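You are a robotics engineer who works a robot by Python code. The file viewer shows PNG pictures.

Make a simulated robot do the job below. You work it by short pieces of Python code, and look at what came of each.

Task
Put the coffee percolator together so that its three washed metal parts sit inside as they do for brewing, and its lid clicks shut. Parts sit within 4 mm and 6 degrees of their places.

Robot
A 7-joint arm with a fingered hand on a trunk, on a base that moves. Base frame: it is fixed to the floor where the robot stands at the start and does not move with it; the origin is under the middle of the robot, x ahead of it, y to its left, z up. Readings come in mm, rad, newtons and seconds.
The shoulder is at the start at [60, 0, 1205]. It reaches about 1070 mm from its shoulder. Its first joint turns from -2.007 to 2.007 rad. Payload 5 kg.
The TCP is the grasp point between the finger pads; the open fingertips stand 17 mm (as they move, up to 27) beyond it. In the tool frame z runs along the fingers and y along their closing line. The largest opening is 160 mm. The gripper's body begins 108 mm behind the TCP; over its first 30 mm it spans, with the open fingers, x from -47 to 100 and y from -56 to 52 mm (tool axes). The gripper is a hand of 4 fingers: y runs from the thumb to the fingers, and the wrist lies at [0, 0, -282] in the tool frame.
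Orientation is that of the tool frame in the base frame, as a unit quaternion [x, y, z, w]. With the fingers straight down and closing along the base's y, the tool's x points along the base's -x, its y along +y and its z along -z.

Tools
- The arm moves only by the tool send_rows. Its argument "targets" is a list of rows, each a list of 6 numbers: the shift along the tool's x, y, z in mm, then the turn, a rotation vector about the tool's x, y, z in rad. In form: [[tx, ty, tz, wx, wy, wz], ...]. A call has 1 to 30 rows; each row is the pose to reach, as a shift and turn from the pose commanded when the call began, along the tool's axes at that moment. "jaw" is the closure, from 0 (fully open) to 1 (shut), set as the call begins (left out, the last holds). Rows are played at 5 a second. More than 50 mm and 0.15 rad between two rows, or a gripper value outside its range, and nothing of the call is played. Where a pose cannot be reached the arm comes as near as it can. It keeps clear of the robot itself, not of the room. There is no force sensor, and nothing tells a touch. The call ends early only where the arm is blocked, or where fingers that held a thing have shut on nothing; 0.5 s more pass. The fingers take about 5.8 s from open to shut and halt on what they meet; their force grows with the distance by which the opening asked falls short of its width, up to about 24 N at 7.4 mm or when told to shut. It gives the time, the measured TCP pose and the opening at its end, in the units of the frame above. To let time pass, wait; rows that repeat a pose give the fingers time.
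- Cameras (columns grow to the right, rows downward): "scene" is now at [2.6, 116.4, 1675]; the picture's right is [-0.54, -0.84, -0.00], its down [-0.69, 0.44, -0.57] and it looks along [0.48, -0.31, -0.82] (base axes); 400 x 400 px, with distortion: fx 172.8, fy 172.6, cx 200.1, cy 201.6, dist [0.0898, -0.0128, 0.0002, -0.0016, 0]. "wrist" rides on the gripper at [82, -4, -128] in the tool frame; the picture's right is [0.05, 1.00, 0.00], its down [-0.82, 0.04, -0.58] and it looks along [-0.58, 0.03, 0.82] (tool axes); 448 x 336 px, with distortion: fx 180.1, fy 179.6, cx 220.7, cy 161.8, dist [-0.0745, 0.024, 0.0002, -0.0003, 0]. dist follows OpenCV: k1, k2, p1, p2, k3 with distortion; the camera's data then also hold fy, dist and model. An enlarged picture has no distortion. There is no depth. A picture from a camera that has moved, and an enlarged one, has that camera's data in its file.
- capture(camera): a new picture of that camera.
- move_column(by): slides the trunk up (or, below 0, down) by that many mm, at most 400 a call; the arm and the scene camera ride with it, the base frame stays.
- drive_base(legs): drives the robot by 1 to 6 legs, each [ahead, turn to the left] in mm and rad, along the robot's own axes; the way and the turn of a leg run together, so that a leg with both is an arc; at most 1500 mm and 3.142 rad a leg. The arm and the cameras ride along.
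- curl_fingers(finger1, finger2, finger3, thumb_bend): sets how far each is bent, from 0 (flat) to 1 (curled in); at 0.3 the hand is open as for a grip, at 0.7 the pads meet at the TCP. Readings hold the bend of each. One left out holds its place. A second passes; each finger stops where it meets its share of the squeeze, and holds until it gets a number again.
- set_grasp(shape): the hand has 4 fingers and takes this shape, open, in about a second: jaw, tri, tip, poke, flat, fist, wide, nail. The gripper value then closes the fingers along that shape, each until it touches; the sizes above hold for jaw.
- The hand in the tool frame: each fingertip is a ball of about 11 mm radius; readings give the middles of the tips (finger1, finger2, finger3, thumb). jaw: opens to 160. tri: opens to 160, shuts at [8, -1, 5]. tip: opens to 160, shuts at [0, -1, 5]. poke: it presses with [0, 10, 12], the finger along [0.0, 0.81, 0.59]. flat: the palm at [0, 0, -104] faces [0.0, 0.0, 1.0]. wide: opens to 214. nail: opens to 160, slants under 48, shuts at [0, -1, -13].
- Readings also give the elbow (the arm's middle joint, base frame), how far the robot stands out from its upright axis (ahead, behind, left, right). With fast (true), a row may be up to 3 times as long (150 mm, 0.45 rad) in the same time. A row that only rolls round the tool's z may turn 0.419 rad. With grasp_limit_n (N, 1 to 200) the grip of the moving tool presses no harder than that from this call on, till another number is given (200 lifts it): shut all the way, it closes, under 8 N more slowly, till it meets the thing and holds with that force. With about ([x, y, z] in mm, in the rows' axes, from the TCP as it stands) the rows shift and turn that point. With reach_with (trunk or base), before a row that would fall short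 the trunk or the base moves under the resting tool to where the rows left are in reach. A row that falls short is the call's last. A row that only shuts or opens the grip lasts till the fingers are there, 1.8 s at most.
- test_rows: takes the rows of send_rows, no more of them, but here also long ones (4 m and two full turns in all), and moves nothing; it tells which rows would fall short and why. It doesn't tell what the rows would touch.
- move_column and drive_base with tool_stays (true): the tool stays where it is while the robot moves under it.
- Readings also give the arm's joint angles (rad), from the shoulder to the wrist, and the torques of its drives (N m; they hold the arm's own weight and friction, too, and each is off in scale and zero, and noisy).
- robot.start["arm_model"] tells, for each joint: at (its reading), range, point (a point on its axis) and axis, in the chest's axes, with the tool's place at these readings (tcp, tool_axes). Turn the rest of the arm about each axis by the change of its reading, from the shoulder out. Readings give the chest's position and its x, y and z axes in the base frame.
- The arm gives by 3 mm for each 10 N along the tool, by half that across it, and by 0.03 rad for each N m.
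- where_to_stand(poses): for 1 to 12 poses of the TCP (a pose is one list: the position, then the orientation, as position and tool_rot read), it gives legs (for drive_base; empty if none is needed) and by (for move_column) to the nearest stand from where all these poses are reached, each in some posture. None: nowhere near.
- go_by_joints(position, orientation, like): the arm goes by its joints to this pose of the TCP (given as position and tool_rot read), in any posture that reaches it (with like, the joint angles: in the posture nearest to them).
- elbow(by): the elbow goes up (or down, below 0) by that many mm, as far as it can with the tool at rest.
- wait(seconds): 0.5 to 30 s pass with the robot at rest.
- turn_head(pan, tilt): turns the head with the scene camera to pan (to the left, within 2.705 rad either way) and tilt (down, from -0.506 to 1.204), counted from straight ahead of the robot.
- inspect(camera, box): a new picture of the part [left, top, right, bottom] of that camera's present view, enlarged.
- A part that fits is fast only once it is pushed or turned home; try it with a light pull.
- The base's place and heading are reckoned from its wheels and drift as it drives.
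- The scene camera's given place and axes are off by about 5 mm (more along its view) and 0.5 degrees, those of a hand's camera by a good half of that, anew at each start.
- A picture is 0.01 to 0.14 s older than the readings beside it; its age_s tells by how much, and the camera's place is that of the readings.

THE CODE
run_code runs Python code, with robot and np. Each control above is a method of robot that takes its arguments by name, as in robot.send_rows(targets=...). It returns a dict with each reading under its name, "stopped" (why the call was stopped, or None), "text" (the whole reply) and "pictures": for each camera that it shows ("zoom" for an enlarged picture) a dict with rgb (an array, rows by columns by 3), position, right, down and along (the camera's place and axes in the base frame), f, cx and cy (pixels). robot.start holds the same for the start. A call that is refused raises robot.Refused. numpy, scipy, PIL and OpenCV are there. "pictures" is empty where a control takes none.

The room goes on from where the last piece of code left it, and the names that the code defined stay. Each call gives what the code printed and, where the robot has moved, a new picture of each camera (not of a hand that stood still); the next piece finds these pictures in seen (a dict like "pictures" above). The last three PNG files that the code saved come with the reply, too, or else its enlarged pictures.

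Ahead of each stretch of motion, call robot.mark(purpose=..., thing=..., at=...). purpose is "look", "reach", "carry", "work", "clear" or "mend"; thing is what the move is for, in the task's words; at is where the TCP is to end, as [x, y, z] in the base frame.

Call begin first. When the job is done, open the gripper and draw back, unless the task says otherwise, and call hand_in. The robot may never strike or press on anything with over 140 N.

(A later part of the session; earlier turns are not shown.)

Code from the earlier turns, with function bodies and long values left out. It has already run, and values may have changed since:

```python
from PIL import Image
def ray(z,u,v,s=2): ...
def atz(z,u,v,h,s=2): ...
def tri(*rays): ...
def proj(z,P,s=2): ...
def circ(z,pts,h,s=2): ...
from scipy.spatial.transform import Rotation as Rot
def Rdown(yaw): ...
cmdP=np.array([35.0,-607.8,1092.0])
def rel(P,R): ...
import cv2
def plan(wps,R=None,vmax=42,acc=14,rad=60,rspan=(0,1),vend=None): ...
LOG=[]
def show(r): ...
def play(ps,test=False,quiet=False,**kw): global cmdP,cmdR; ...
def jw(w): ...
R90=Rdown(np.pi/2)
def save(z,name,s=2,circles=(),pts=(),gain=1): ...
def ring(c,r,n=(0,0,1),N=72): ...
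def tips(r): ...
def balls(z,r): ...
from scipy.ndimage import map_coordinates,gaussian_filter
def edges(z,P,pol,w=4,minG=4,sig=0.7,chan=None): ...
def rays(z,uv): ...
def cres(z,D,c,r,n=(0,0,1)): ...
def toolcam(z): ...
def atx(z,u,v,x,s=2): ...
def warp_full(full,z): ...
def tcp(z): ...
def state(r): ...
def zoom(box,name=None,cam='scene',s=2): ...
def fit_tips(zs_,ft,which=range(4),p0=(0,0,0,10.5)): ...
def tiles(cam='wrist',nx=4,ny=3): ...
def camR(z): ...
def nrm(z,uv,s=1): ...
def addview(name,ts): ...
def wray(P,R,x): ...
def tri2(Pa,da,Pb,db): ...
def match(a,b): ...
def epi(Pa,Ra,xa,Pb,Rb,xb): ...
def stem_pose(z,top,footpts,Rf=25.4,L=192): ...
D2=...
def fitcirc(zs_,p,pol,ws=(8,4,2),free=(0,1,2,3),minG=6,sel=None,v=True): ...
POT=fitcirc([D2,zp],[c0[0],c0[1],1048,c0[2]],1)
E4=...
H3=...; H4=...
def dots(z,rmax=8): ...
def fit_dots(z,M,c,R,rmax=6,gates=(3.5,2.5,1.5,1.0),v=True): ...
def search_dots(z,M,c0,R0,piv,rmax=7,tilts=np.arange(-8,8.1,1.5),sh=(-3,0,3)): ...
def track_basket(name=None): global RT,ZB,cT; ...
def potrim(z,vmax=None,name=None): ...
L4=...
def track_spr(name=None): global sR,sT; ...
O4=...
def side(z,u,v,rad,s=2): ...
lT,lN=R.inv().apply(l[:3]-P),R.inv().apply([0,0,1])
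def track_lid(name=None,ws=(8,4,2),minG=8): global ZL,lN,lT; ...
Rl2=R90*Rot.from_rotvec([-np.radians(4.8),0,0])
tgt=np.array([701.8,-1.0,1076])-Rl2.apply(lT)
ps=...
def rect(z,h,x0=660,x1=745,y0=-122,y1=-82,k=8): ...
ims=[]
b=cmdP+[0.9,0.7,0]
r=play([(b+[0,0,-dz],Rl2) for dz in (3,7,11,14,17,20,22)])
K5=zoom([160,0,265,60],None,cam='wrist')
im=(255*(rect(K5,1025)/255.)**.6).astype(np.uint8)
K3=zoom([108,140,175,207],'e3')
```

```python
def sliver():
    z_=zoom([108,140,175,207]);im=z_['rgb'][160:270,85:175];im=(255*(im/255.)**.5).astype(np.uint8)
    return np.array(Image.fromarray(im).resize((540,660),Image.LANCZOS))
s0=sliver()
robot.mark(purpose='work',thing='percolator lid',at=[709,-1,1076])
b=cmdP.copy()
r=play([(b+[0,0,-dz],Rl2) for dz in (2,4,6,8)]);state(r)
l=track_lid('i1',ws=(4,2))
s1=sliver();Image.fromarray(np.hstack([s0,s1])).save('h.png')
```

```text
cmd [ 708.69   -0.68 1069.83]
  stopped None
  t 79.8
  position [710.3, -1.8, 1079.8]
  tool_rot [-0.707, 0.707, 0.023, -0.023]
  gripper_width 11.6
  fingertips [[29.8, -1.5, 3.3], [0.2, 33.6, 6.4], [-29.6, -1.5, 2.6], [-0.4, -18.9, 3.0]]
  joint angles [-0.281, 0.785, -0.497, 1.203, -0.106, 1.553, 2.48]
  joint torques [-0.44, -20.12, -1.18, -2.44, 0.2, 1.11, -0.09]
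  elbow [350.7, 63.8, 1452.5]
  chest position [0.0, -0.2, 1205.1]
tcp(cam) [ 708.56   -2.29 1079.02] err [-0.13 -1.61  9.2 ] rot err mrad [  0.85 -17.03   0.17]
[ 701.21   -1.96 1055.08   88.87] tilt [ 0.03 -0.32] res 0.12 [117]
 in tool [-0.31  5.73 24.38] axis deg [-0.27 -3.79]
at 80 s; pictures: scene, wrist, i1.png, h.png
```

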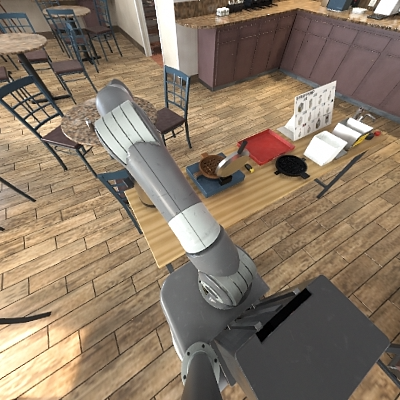

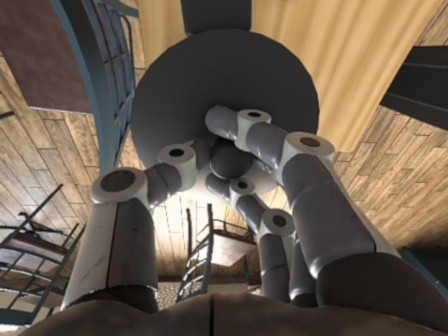

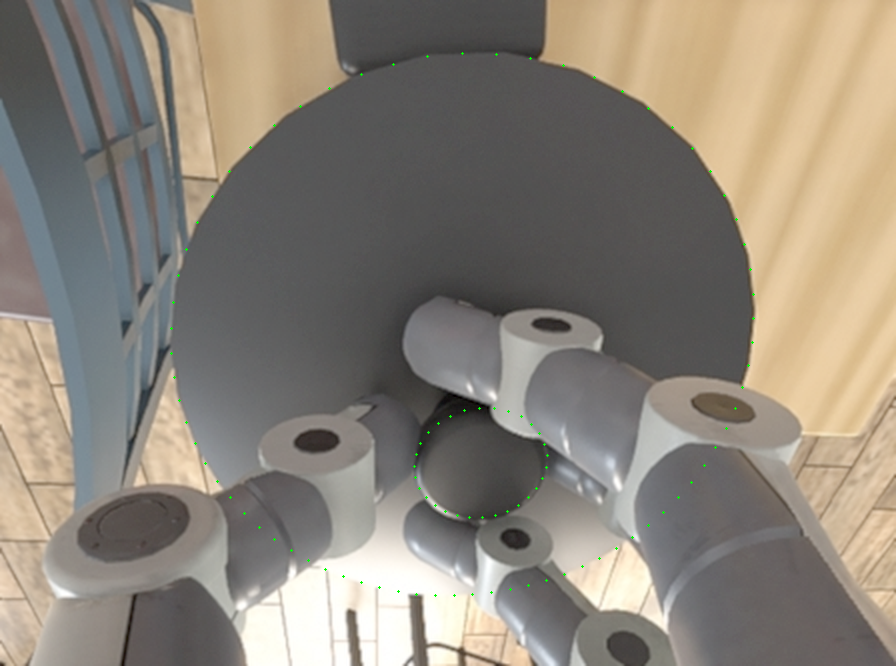

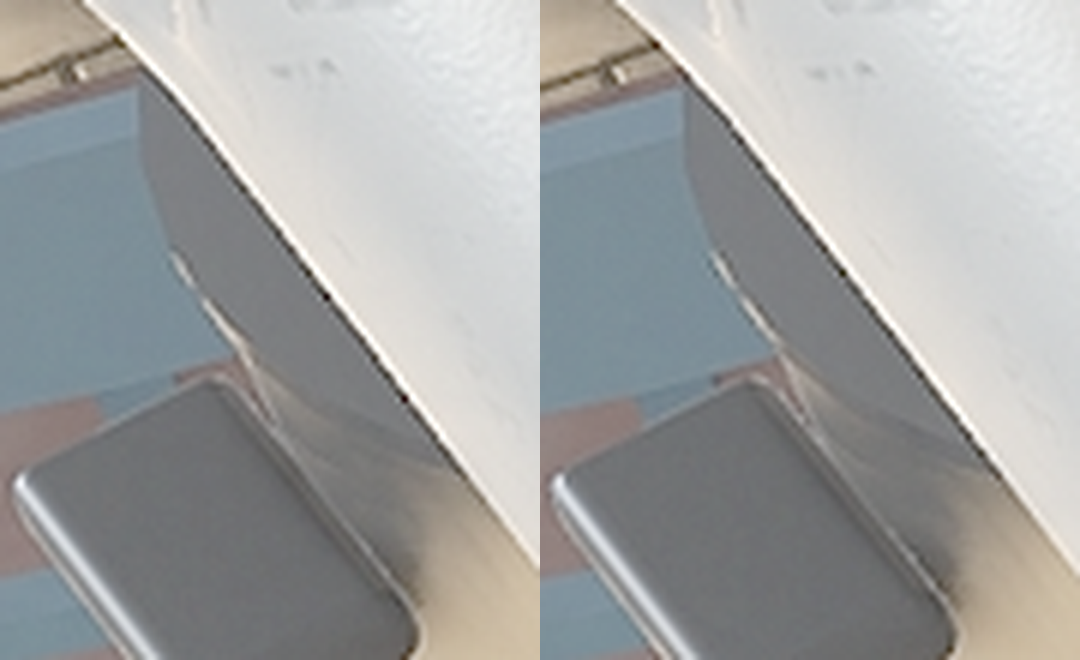

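```python
b=cmdP.copy()
r=play([(b+[0,0,-dz],Rl2) for dz in (2,4,6,7.5)]);state(r)
l=track_lid('i1',ws=(4,2))
s2=sliver();Image.fromarray(np.hstack([s1,s2])).save('h.png')
```

```text
cmd [ 708.69   -0.68 1062.33]
  stopped None
  t 80.8
  position [712.0, -2.0, 1079.1]
  tool_rot [0.707, -0.706, -0.021, 0.021]
  gripper_width 12.3
  fingertips [[30.5, -2.8, 1.6], [0.3, 34.7, 7.7], [-30.2, -3.1, 2.1], [-0.3, -18.6, 1.7]]
  joint angles [-0.279, 0.791, -0.497, 1.197, -0.101, 1.548, 2.48]
  joint torques [-0.74, -9.58, 1.19, 1.79, 0.18, 1.38, -0.05]
  elbow [354.1, 65.5, 1450.9]
  chest position [-0.8, -0.8, 1205.2]
tcp(cam) [ 712.67   -3.06 1078.43] err [ 3.98 -2.38 16.1 ] rot err mrad [  0.54 -22.19   1.98]
[ 703.31   -2.69 1055.79   88.87] tilt [-0.18 -0.13] res 0.10 [119]
 in tool [-0.38  7.94 23.18] axis deg [-0.1  -3.71]
at 81 s; pictures: scene, wrist, i1.png, h.png
```

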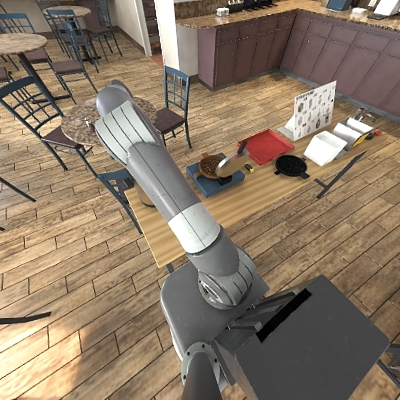

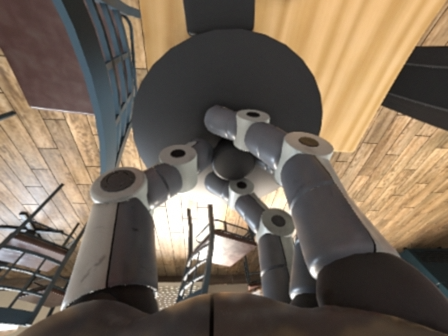

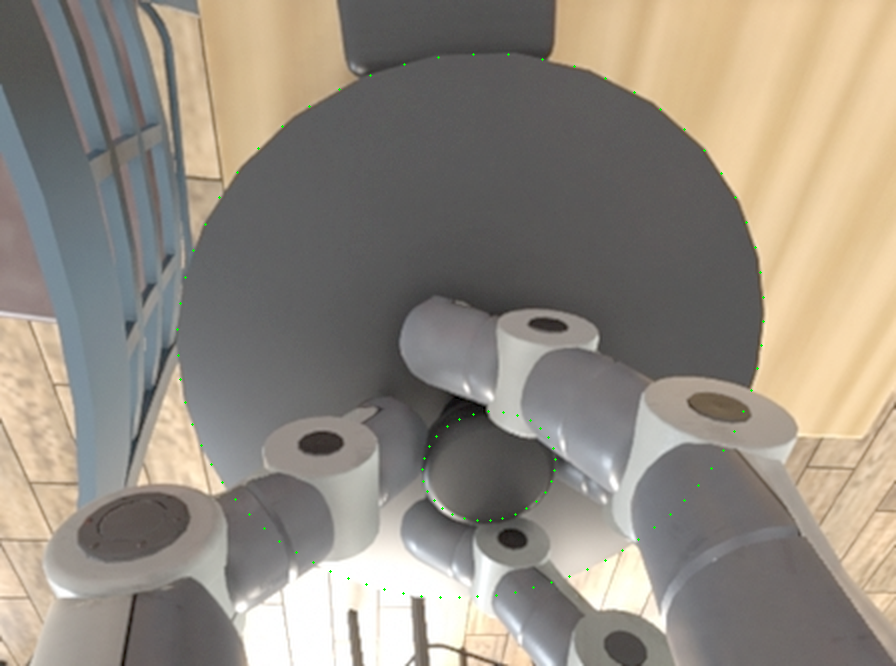

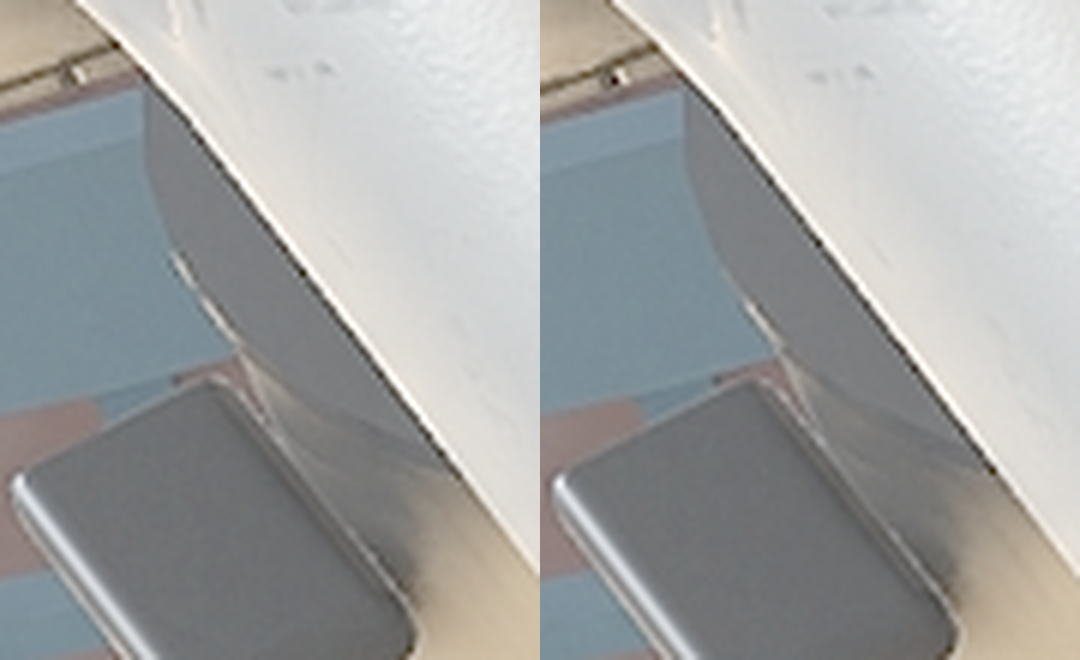

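```python
r=play([(np.array([708.5,-0.9,z_]),Rl2) for z_ in (1068,1074,1079,1082,1084)]);state(r)
l=track_lid('i1',ws=(8,4,2))
s3=sliver();Image.fromarray(np.hstack([s2,s3])).save('h.png')
```

```text
cmd [ 708.5   -0.9 1084. ]
  stopped None
  t 82.3
  position [711.8, -2.4, 1082.1]
  tool_rot [-0.706, 0.707, 0.029, -0.028]
  gripper_width 10.3
  fingertips [[30.5, -2.8, 1.6], [-0.6, 34.2, 8.3], [-30.2, -3.1, 2.1], [0.3, -17.8, 3.4]]
  joint angles [-0.279, 0.791, -0.499, 1.189, -0.119, 1.583, 2.47]
  joint torques [-1.39, -37.65, -4.65, -10.47, 0.17, 1.27, -0.02]
  elbow [354.1, 65.5, 1450.9]
  chest position [1.9, -1.4, 1205.3]
tcp(cam) [ 709.75   -2.97 1082.05] err [ 1.25 -2.07 -1.95] rot err mrad [ 1.16 -2.04  1.42]
[ 701.72   -2.53 1057.88   88.87] tilt [-0.38 -0.21] res 0.12 [115]
 in tool [-0.43  6.03 24.75] axis deg [-0.14 -5.06]
at 82 s; pictures: scene, wrist, i1.png, h.png
```

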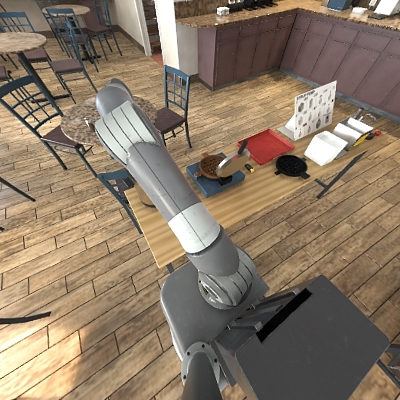

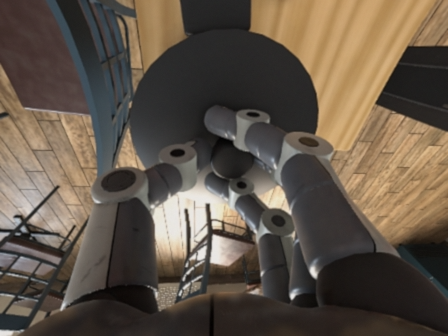

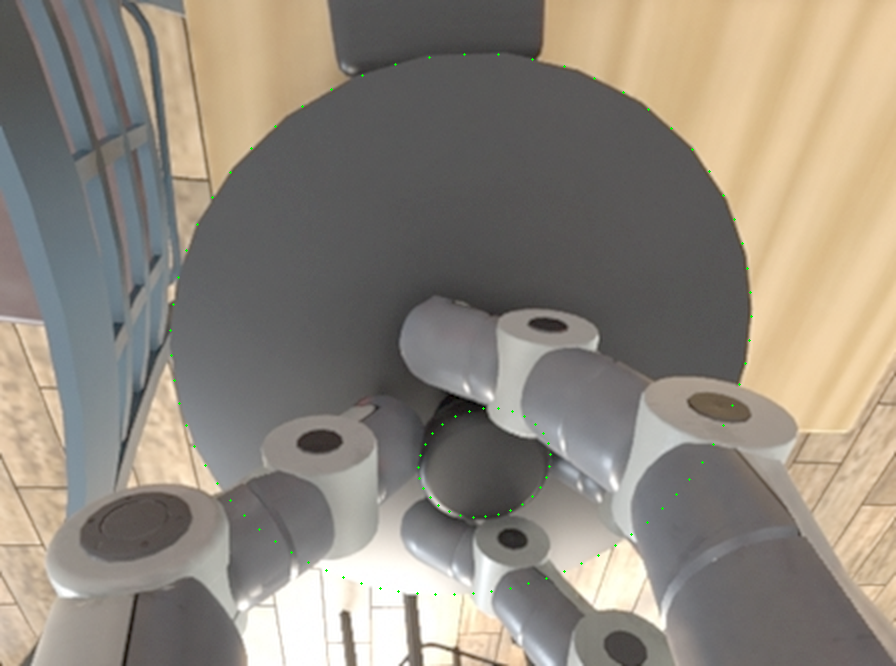

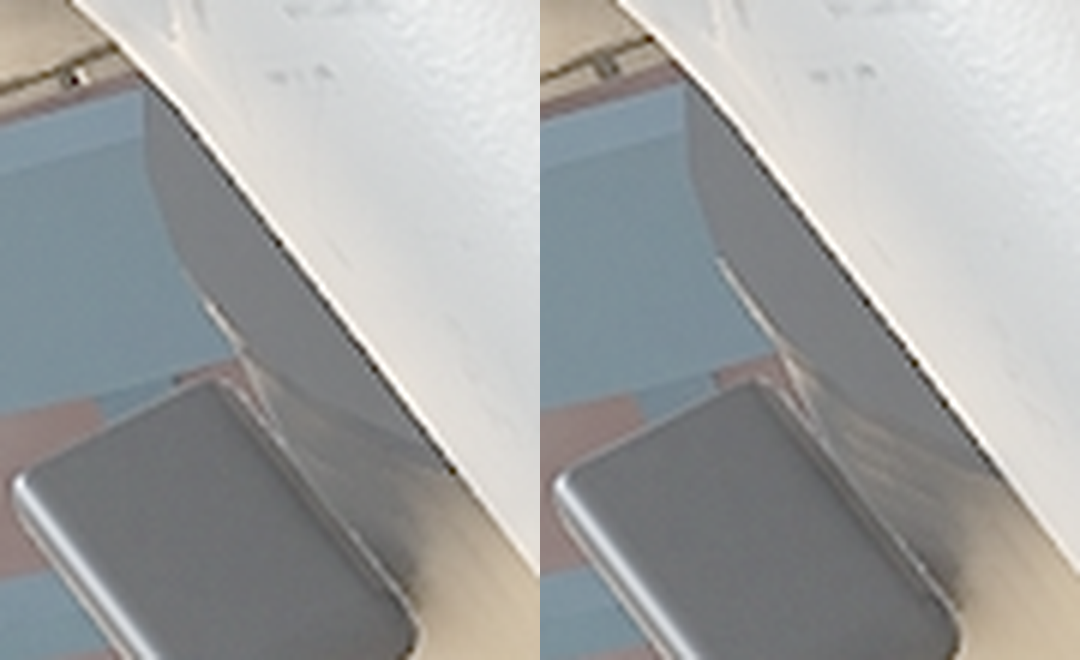

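```python
def handle_w(z):
    im=rect(z,1025).astype(float);g=im[...,0]-im[...,2];out=[]
    for y in range(90,200,10):
        row=gaussian_filter(im[y:y+10].mean((0,2)),2);d=np.gradient(row)
        i=150+d[150:280].argmin();j=600+d[600:678].argmax()
        cen=lambda i,s:(np.arange(i-6,min(i+7,len(d)))*np.maximum(s*d[i-6:i+7],0)**2).sum()/(np.maximum(s*d[i-6:i+7],0)**2).sum()
        out.append((cen(j,1)-cen(i,-1))/8)
    return np.median(out),np.std(out)
K6=zoom([160,0,265,60],None,cam='wrist')
w0,w1=handle_w(K5),handle_w(K6);print(w0,w1)
print('frame z offset now vs first touch',(K6['position'][2]-1025)*(1-w0[0]/w1[0]))
def shift(a,b,box):
    x0,y0,x1,y1=box;A=gaussian_filter((a[...,2].astype(np.float32)-a[...,0]),3)[y0:y1,x0:x1];B=gaussian_filter((b[...,2].astype(np.float32)-b[...,0]),3)[y0:y1,x0:x1]
    return cv2.findTransformECC(np.ascontiguousarray(A),np.ascontiguousarray(B),np.eye(2,3,dtype=np.float32),cv2.MOTION_TRANSLATION,(3,200,1e-7),None,1)[1][:,2]
for s in (s1,s2,s3): print(shift(s0,s,(110,120,200,270)),shift(s0,s,(0,380,200,650)))
print('1 mm up in sliver px',(proj(K3,[702,88,1053],6)-proj(K3,[702,88,1052],6)))
for c_,R_,rr in LOG[-6:]: print(c_,rr['position'],rr['joint angles'],rr['joint torques'])
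Image.fromarray(np.hstack([s[60:560,100:460] for s in (s0,s1,s2,s3)])).save('h.png')
```

```text
(np.float64(56.582493340478806), np.float64(0.014977618075394517)) (np.float64(57.12032614934523), np.float64(0.012455730702097378))
frame z offset now vs first touch 1.7343879153311037
[2.68 4.15] [-1.48  1.52]
[5.69 9.07] [-0.55  2.03]
[6.95 7.89] [-1.14 -1.37]
1 mm up in sliver px [[-2.46 -5.16]]
[ 420.2 -661.2  869.5] [420.5, -661.9, 870.5] [0.866, 1.36, -0.59, 0.668, 0.126, 1.473, 1.499] [0.26, -41.23, -6.13, -8.93, -0.28, 0.11, -0.05]
[ 707.79   -1.38 1099.83] [709.4, -0.8, 1099.8] [-0.29, 0.782, -0.525, 1.166, -0.131, 1.637, 2.443] [-0.18, -34.4, -5.52, -10.15, -0.05, 0.16, 0.01]
[ 708.69   -0.68 1077.83] [709.3, -1.1, 1082.7] [-0.279, 0.787, -0.497, 1.194, -0.115, 1.571, 2.475] [-0.45, -27.46, -2.87, -6.39, 0.17, 0.48, -0.02]
[ 708.69   -0.68 1069.83] [710.3, -1.8, 1079.8] [-0.281, 0.785, -0.497, 1.203, -0.106, 1.553, 2.48] [-0.44, -20.12, -1.18, -2.44, 0.2, 1.11, -0.09]
[ 708.69   -0.68 1062.33] [712.0, -2.0, 1079.1] [-0.279, 0.791, -0.497, 1.197, -0.101, 1.548, 2.48] [-0.74, -9.58, 1.19, 1.79, 0.18, 1.38, -0.05]
[ 708.5   -0.9 1084. ] [711.8, -2.4, 1082.1] [-0.279, 0.791, -0.499, 1.189, -0.119, 1.583, 2.47] [-1.39, -37.65, -4.65, -10.47, 0.17, 1.27, -0.02]
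at 82 s; pictures: h.png
```

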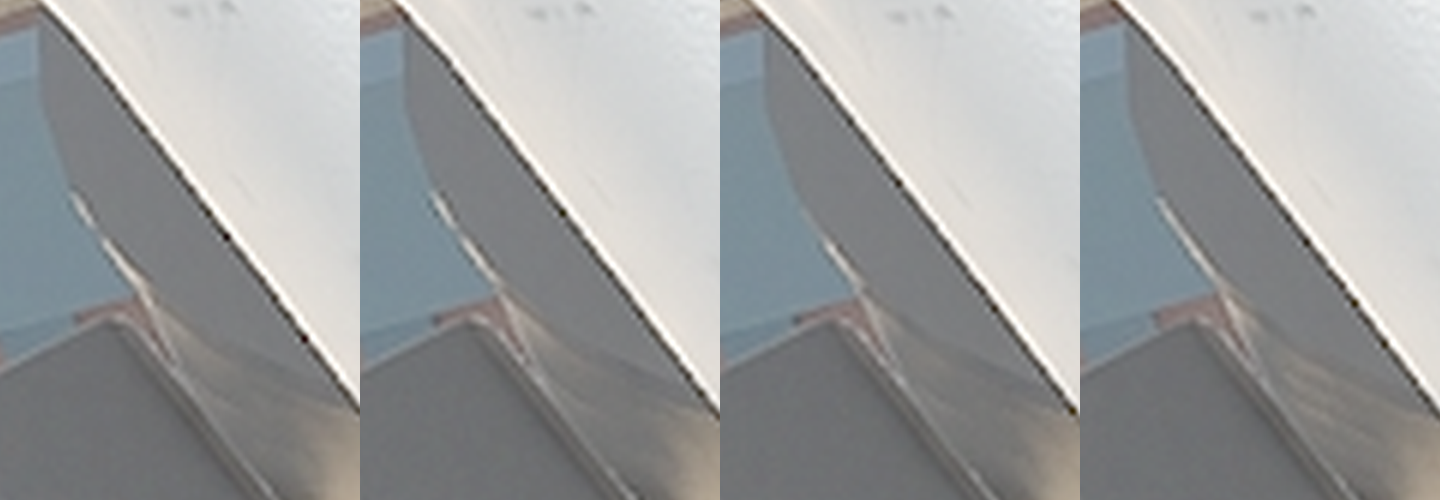

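```python
r=play([(np.array([709.8,-1.7,z_]),Rl2) for z_ in (1085,1086)]);state(r)
l=track_lid('i1',ws=(8,4,2))
s4=sliver();Image.fromarray(np.hstack([s3,s4])).save('h.png')
K7=zoom([160,0,265,60],None,cam='wrist');w2=handle_w(K7);off=(K7['position'][2]-1025)*(1-w0[0]/w2[0]);print(w2,off,'lid z against handle',l[2]-off)
print(shift(s0,s4,(110,120,200,270)),shift(s0,s4,(0,380,200,650)))
```

```text
cmd [ 709.8   -1.7 1086. ]
  stopped None
  t 82.8
  position [711.8, -1.6, 1081.4]
  tool_rot [-0.706, 0.707, 0.03, -0.029]
  gripper_width 10.1
  fingertips [[30.5, -2.8, 1.6], [-0.6, 34.2, 8.3], [-30.2, -3.1, 2.1], [0.3, -17.8, 3.4]]
  joint angles [-0.278, 0.792, -0.499, 1.183, -0.12, 1.588, 2.468]
  joint torques [-0.27, -39.2, -6.0, -11.98, -0.15, 1.0, -0.07]
  elbow [352.7, 66.6, 1448.4]
  chest position [2.2, -1.3, 1205.3]
tcp(cam) [ 710.95   -2.52 1080.84] err [ 1.15 -0.82 -5.16] rot err mrad [ 0.7  -0.03  0.7 ]
[ 702.71   -2.02 1056.4    88.87] tilt [-0.28 -0.2 ] res 0.11 [116]
 in tool [-0.49  6.16 25.05] axis deg [-0.16 -5.07]
(np.float64(56.742515392823115), np.float64(0.0076367888937785965)) 0.516086313345081 lid z against handle 1055.880692285175
[7.36 1.83] [-0.14 -2.2 ]
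at 83 s; pictures: scene, wrist, i1.png, h.png
```

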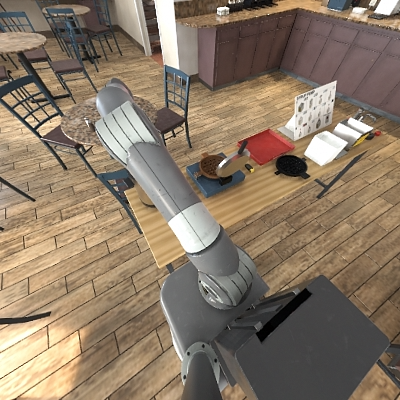

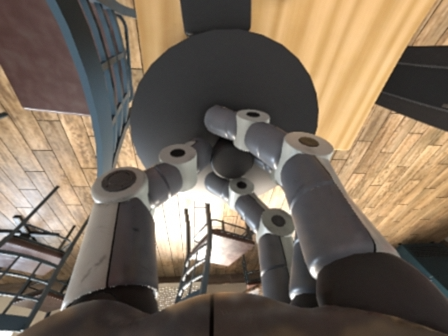

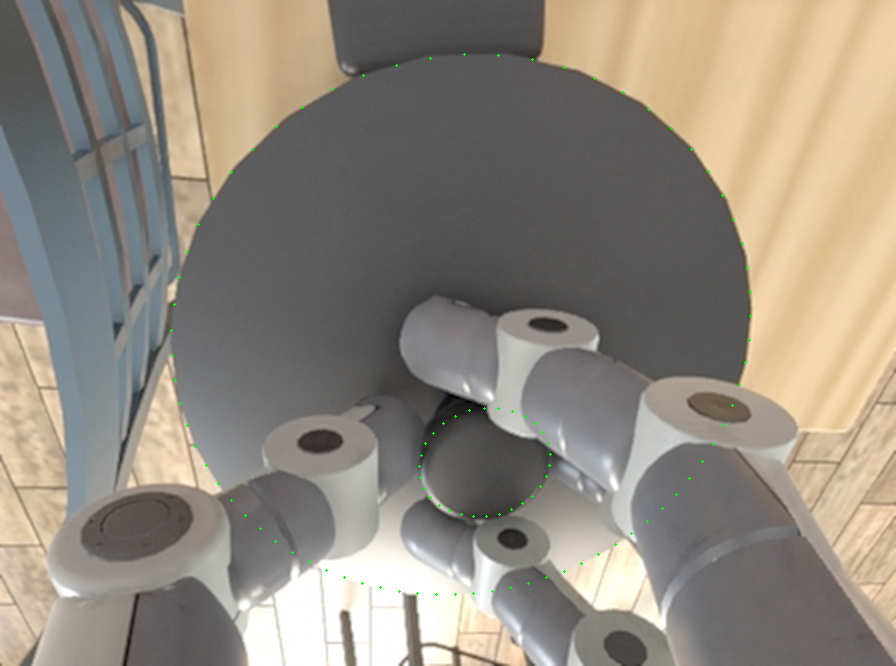

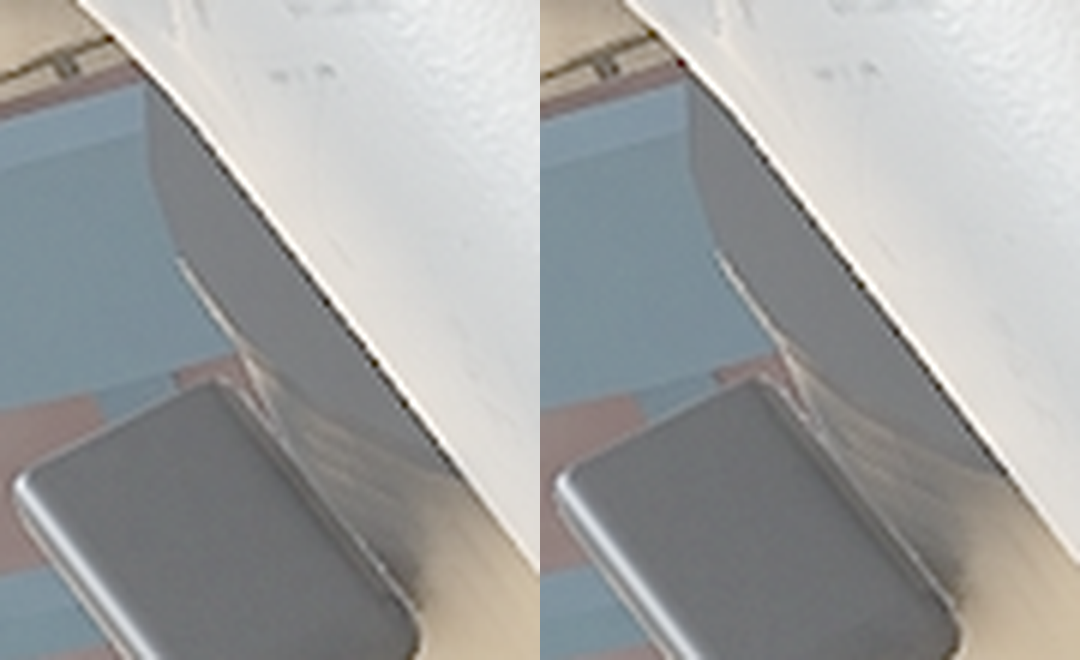

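```python
robot.mark(purpose='clear',thing='percolator lid',at=[500,-120,1160])
r=play([(np.array([709.5,-1.9,1081.5]),Rl2)]*7,jaw=jw(75),quiet=True);print(r['fingertips'])
ft=r['fingertips']
if ft[1][1]>42 and ft[3][1]<-30:
    ps=plan([[709,-2,1160],[500,-120,1160]],R90,rad=40,vmax=36,acc=9,rspan=(0.2,1))
    if play(ps,test=True):
        r=play(ps,jaw=0.0);state(r)
        Z1=zoom([115,140,182,207],None);save(Z1,'z1',3,gain=1.4)
        Z2=zoom([0,90,150,240],None,cam='wrist');save(Z2,'z2',2,gain=1.4)
```

```text
[[30.0, 48.0, 7.1], [0.0, 48.7, 5.9], [-30.3, 47.7, 7.6], [-0.1, -51.7, 4.0]]
12 every row is in reach
fingertips at the last pose, as now bent (base frame): [[452.0, -149.0, 1153.0], [451.0, -119.0, 1154.0], [453.0, -89.0, 1153.0], [552.0, -119.0, 1156.0]]
cmd [ 500. -120. 1160.]
  stopped None
  t 87.5
  position [499.2, -119.3, 1159.4]
  tool_rot [0.709, -0.706, -0.001, -0.001]
  gripper_width 159.6
  fingertips [[30.0, 90.8, 6.0], [0.4, 91.3, 6.8], [-30.3, 91.1, 6.8], [0.2, -93.0, 4.0]]
  joint angles [-0.346, 0.152, -0.667, 1.916, -0.258, 1.306, 2.409]
  joint torques [0.07, -16.4, -1.77, -9.91, -0.17, 0.17, -0.07]
  elbow [152.0, 6.6, 1581.1]
  chest position [-0.3, 0.0, 1203.4]
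tcp(cam) [ 497.7  -119.24 1158.39] err [-2.3   0.76 -1.61] rot err mrad [2.2  2.62 4.47]
at 87 s; pictures: scene, wrist, z1.png, z2.png
```

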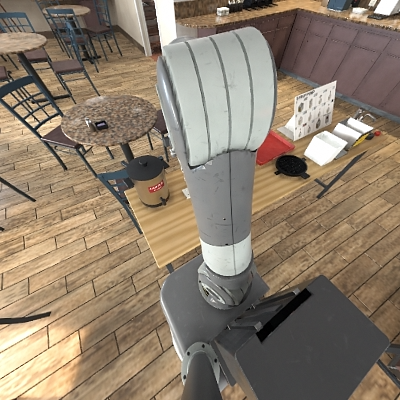

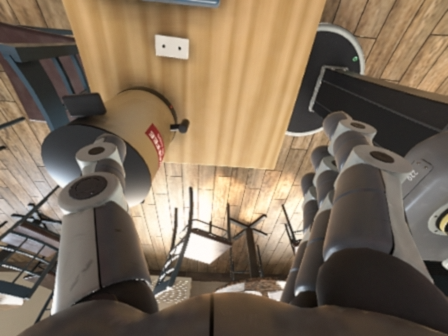

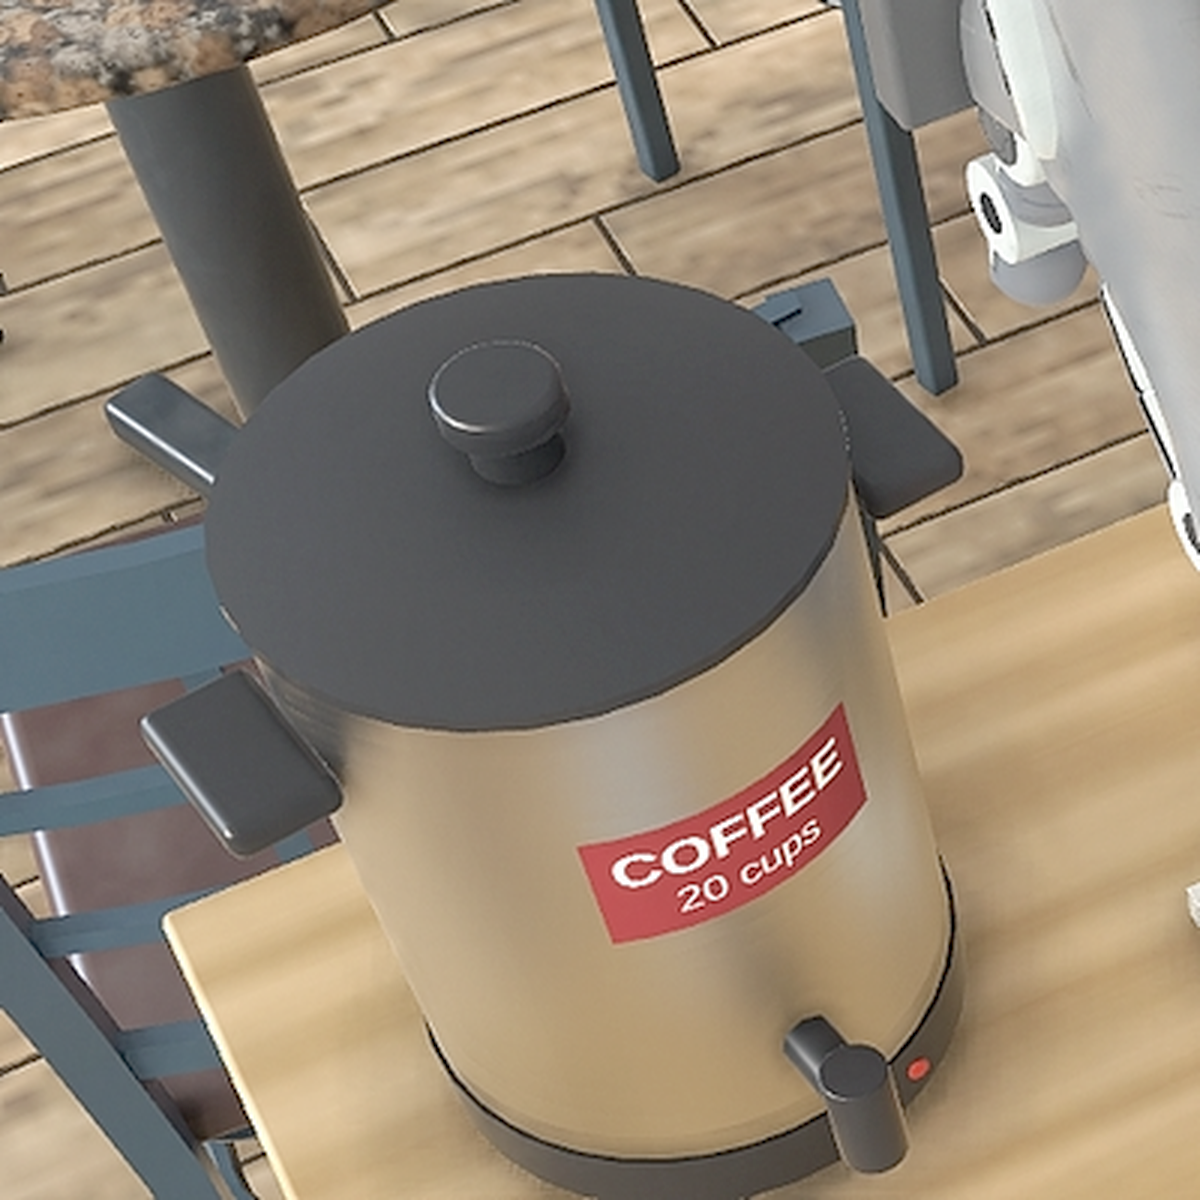

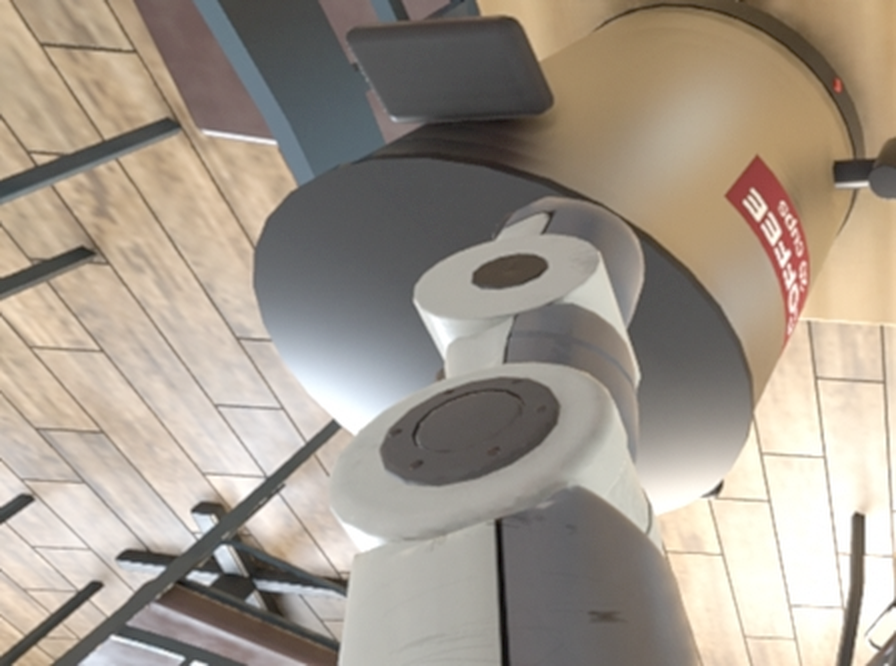

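```python
e=edges(H3,ring(POT[:3],88.6,N=180),-1,2.5,10);ro=np.median(cres(H3,rays(H3,e),POT[:3],0));print('pot outer r',ro)
lz=fitcirc([Z1],[*POT[:3],ro],1,ws=(4,2),free=(2,),minG=12,sel=lambda i,e:e[:,1]>195);print('lid underside above rim',lz[2]-POT[2])
Z3=zoom([265,100,380,200],'z3')
Image.fromarray(np.hstack([H3['rgb'],Z1['rgb']])).resize((1600,800),Image.LANCZOS).save('cmp.png')
```

```text
pot outer r 88.34349017643532
[ 701.64   -0.38 1045.58   88.34] tilt [0. 0.] res 0.40 [61]
lid underside above rim -0.7259342857978481
at 87 s; pictures: z3.png, cmp.png
```

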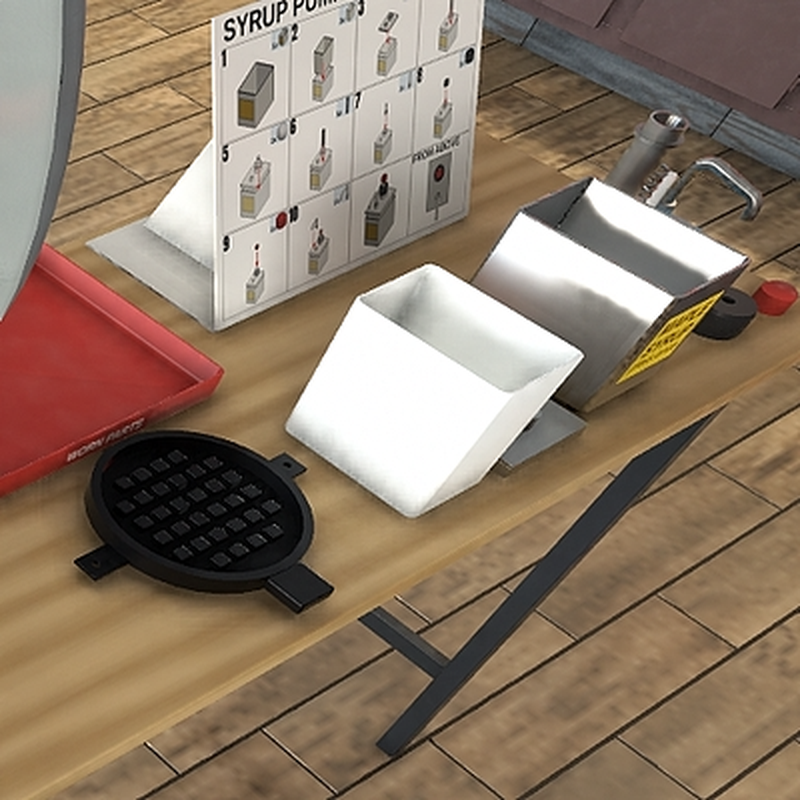

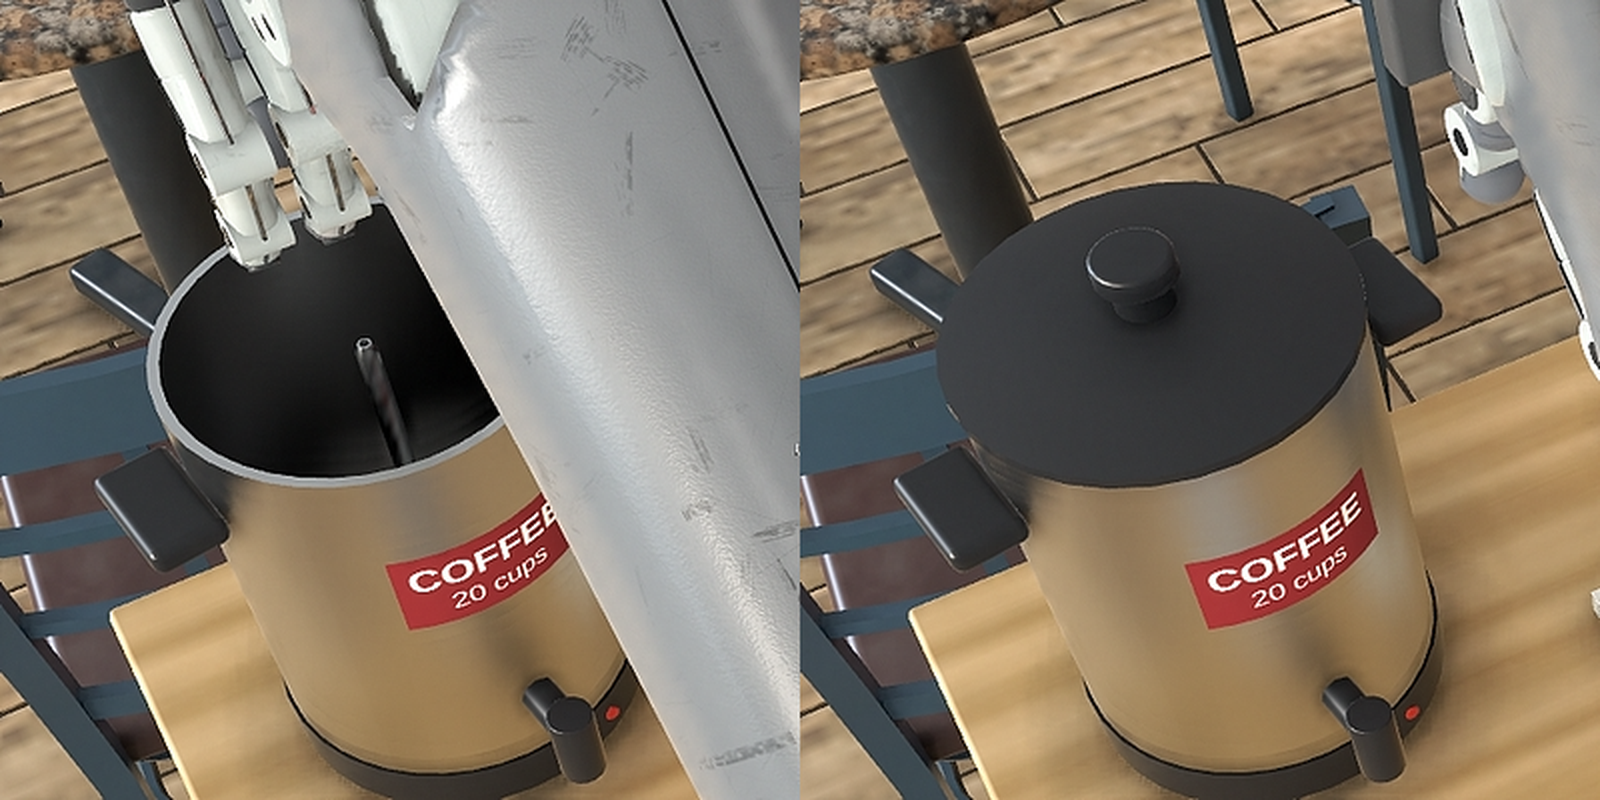

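Request:
hand_in()

```text
Handed in.
```

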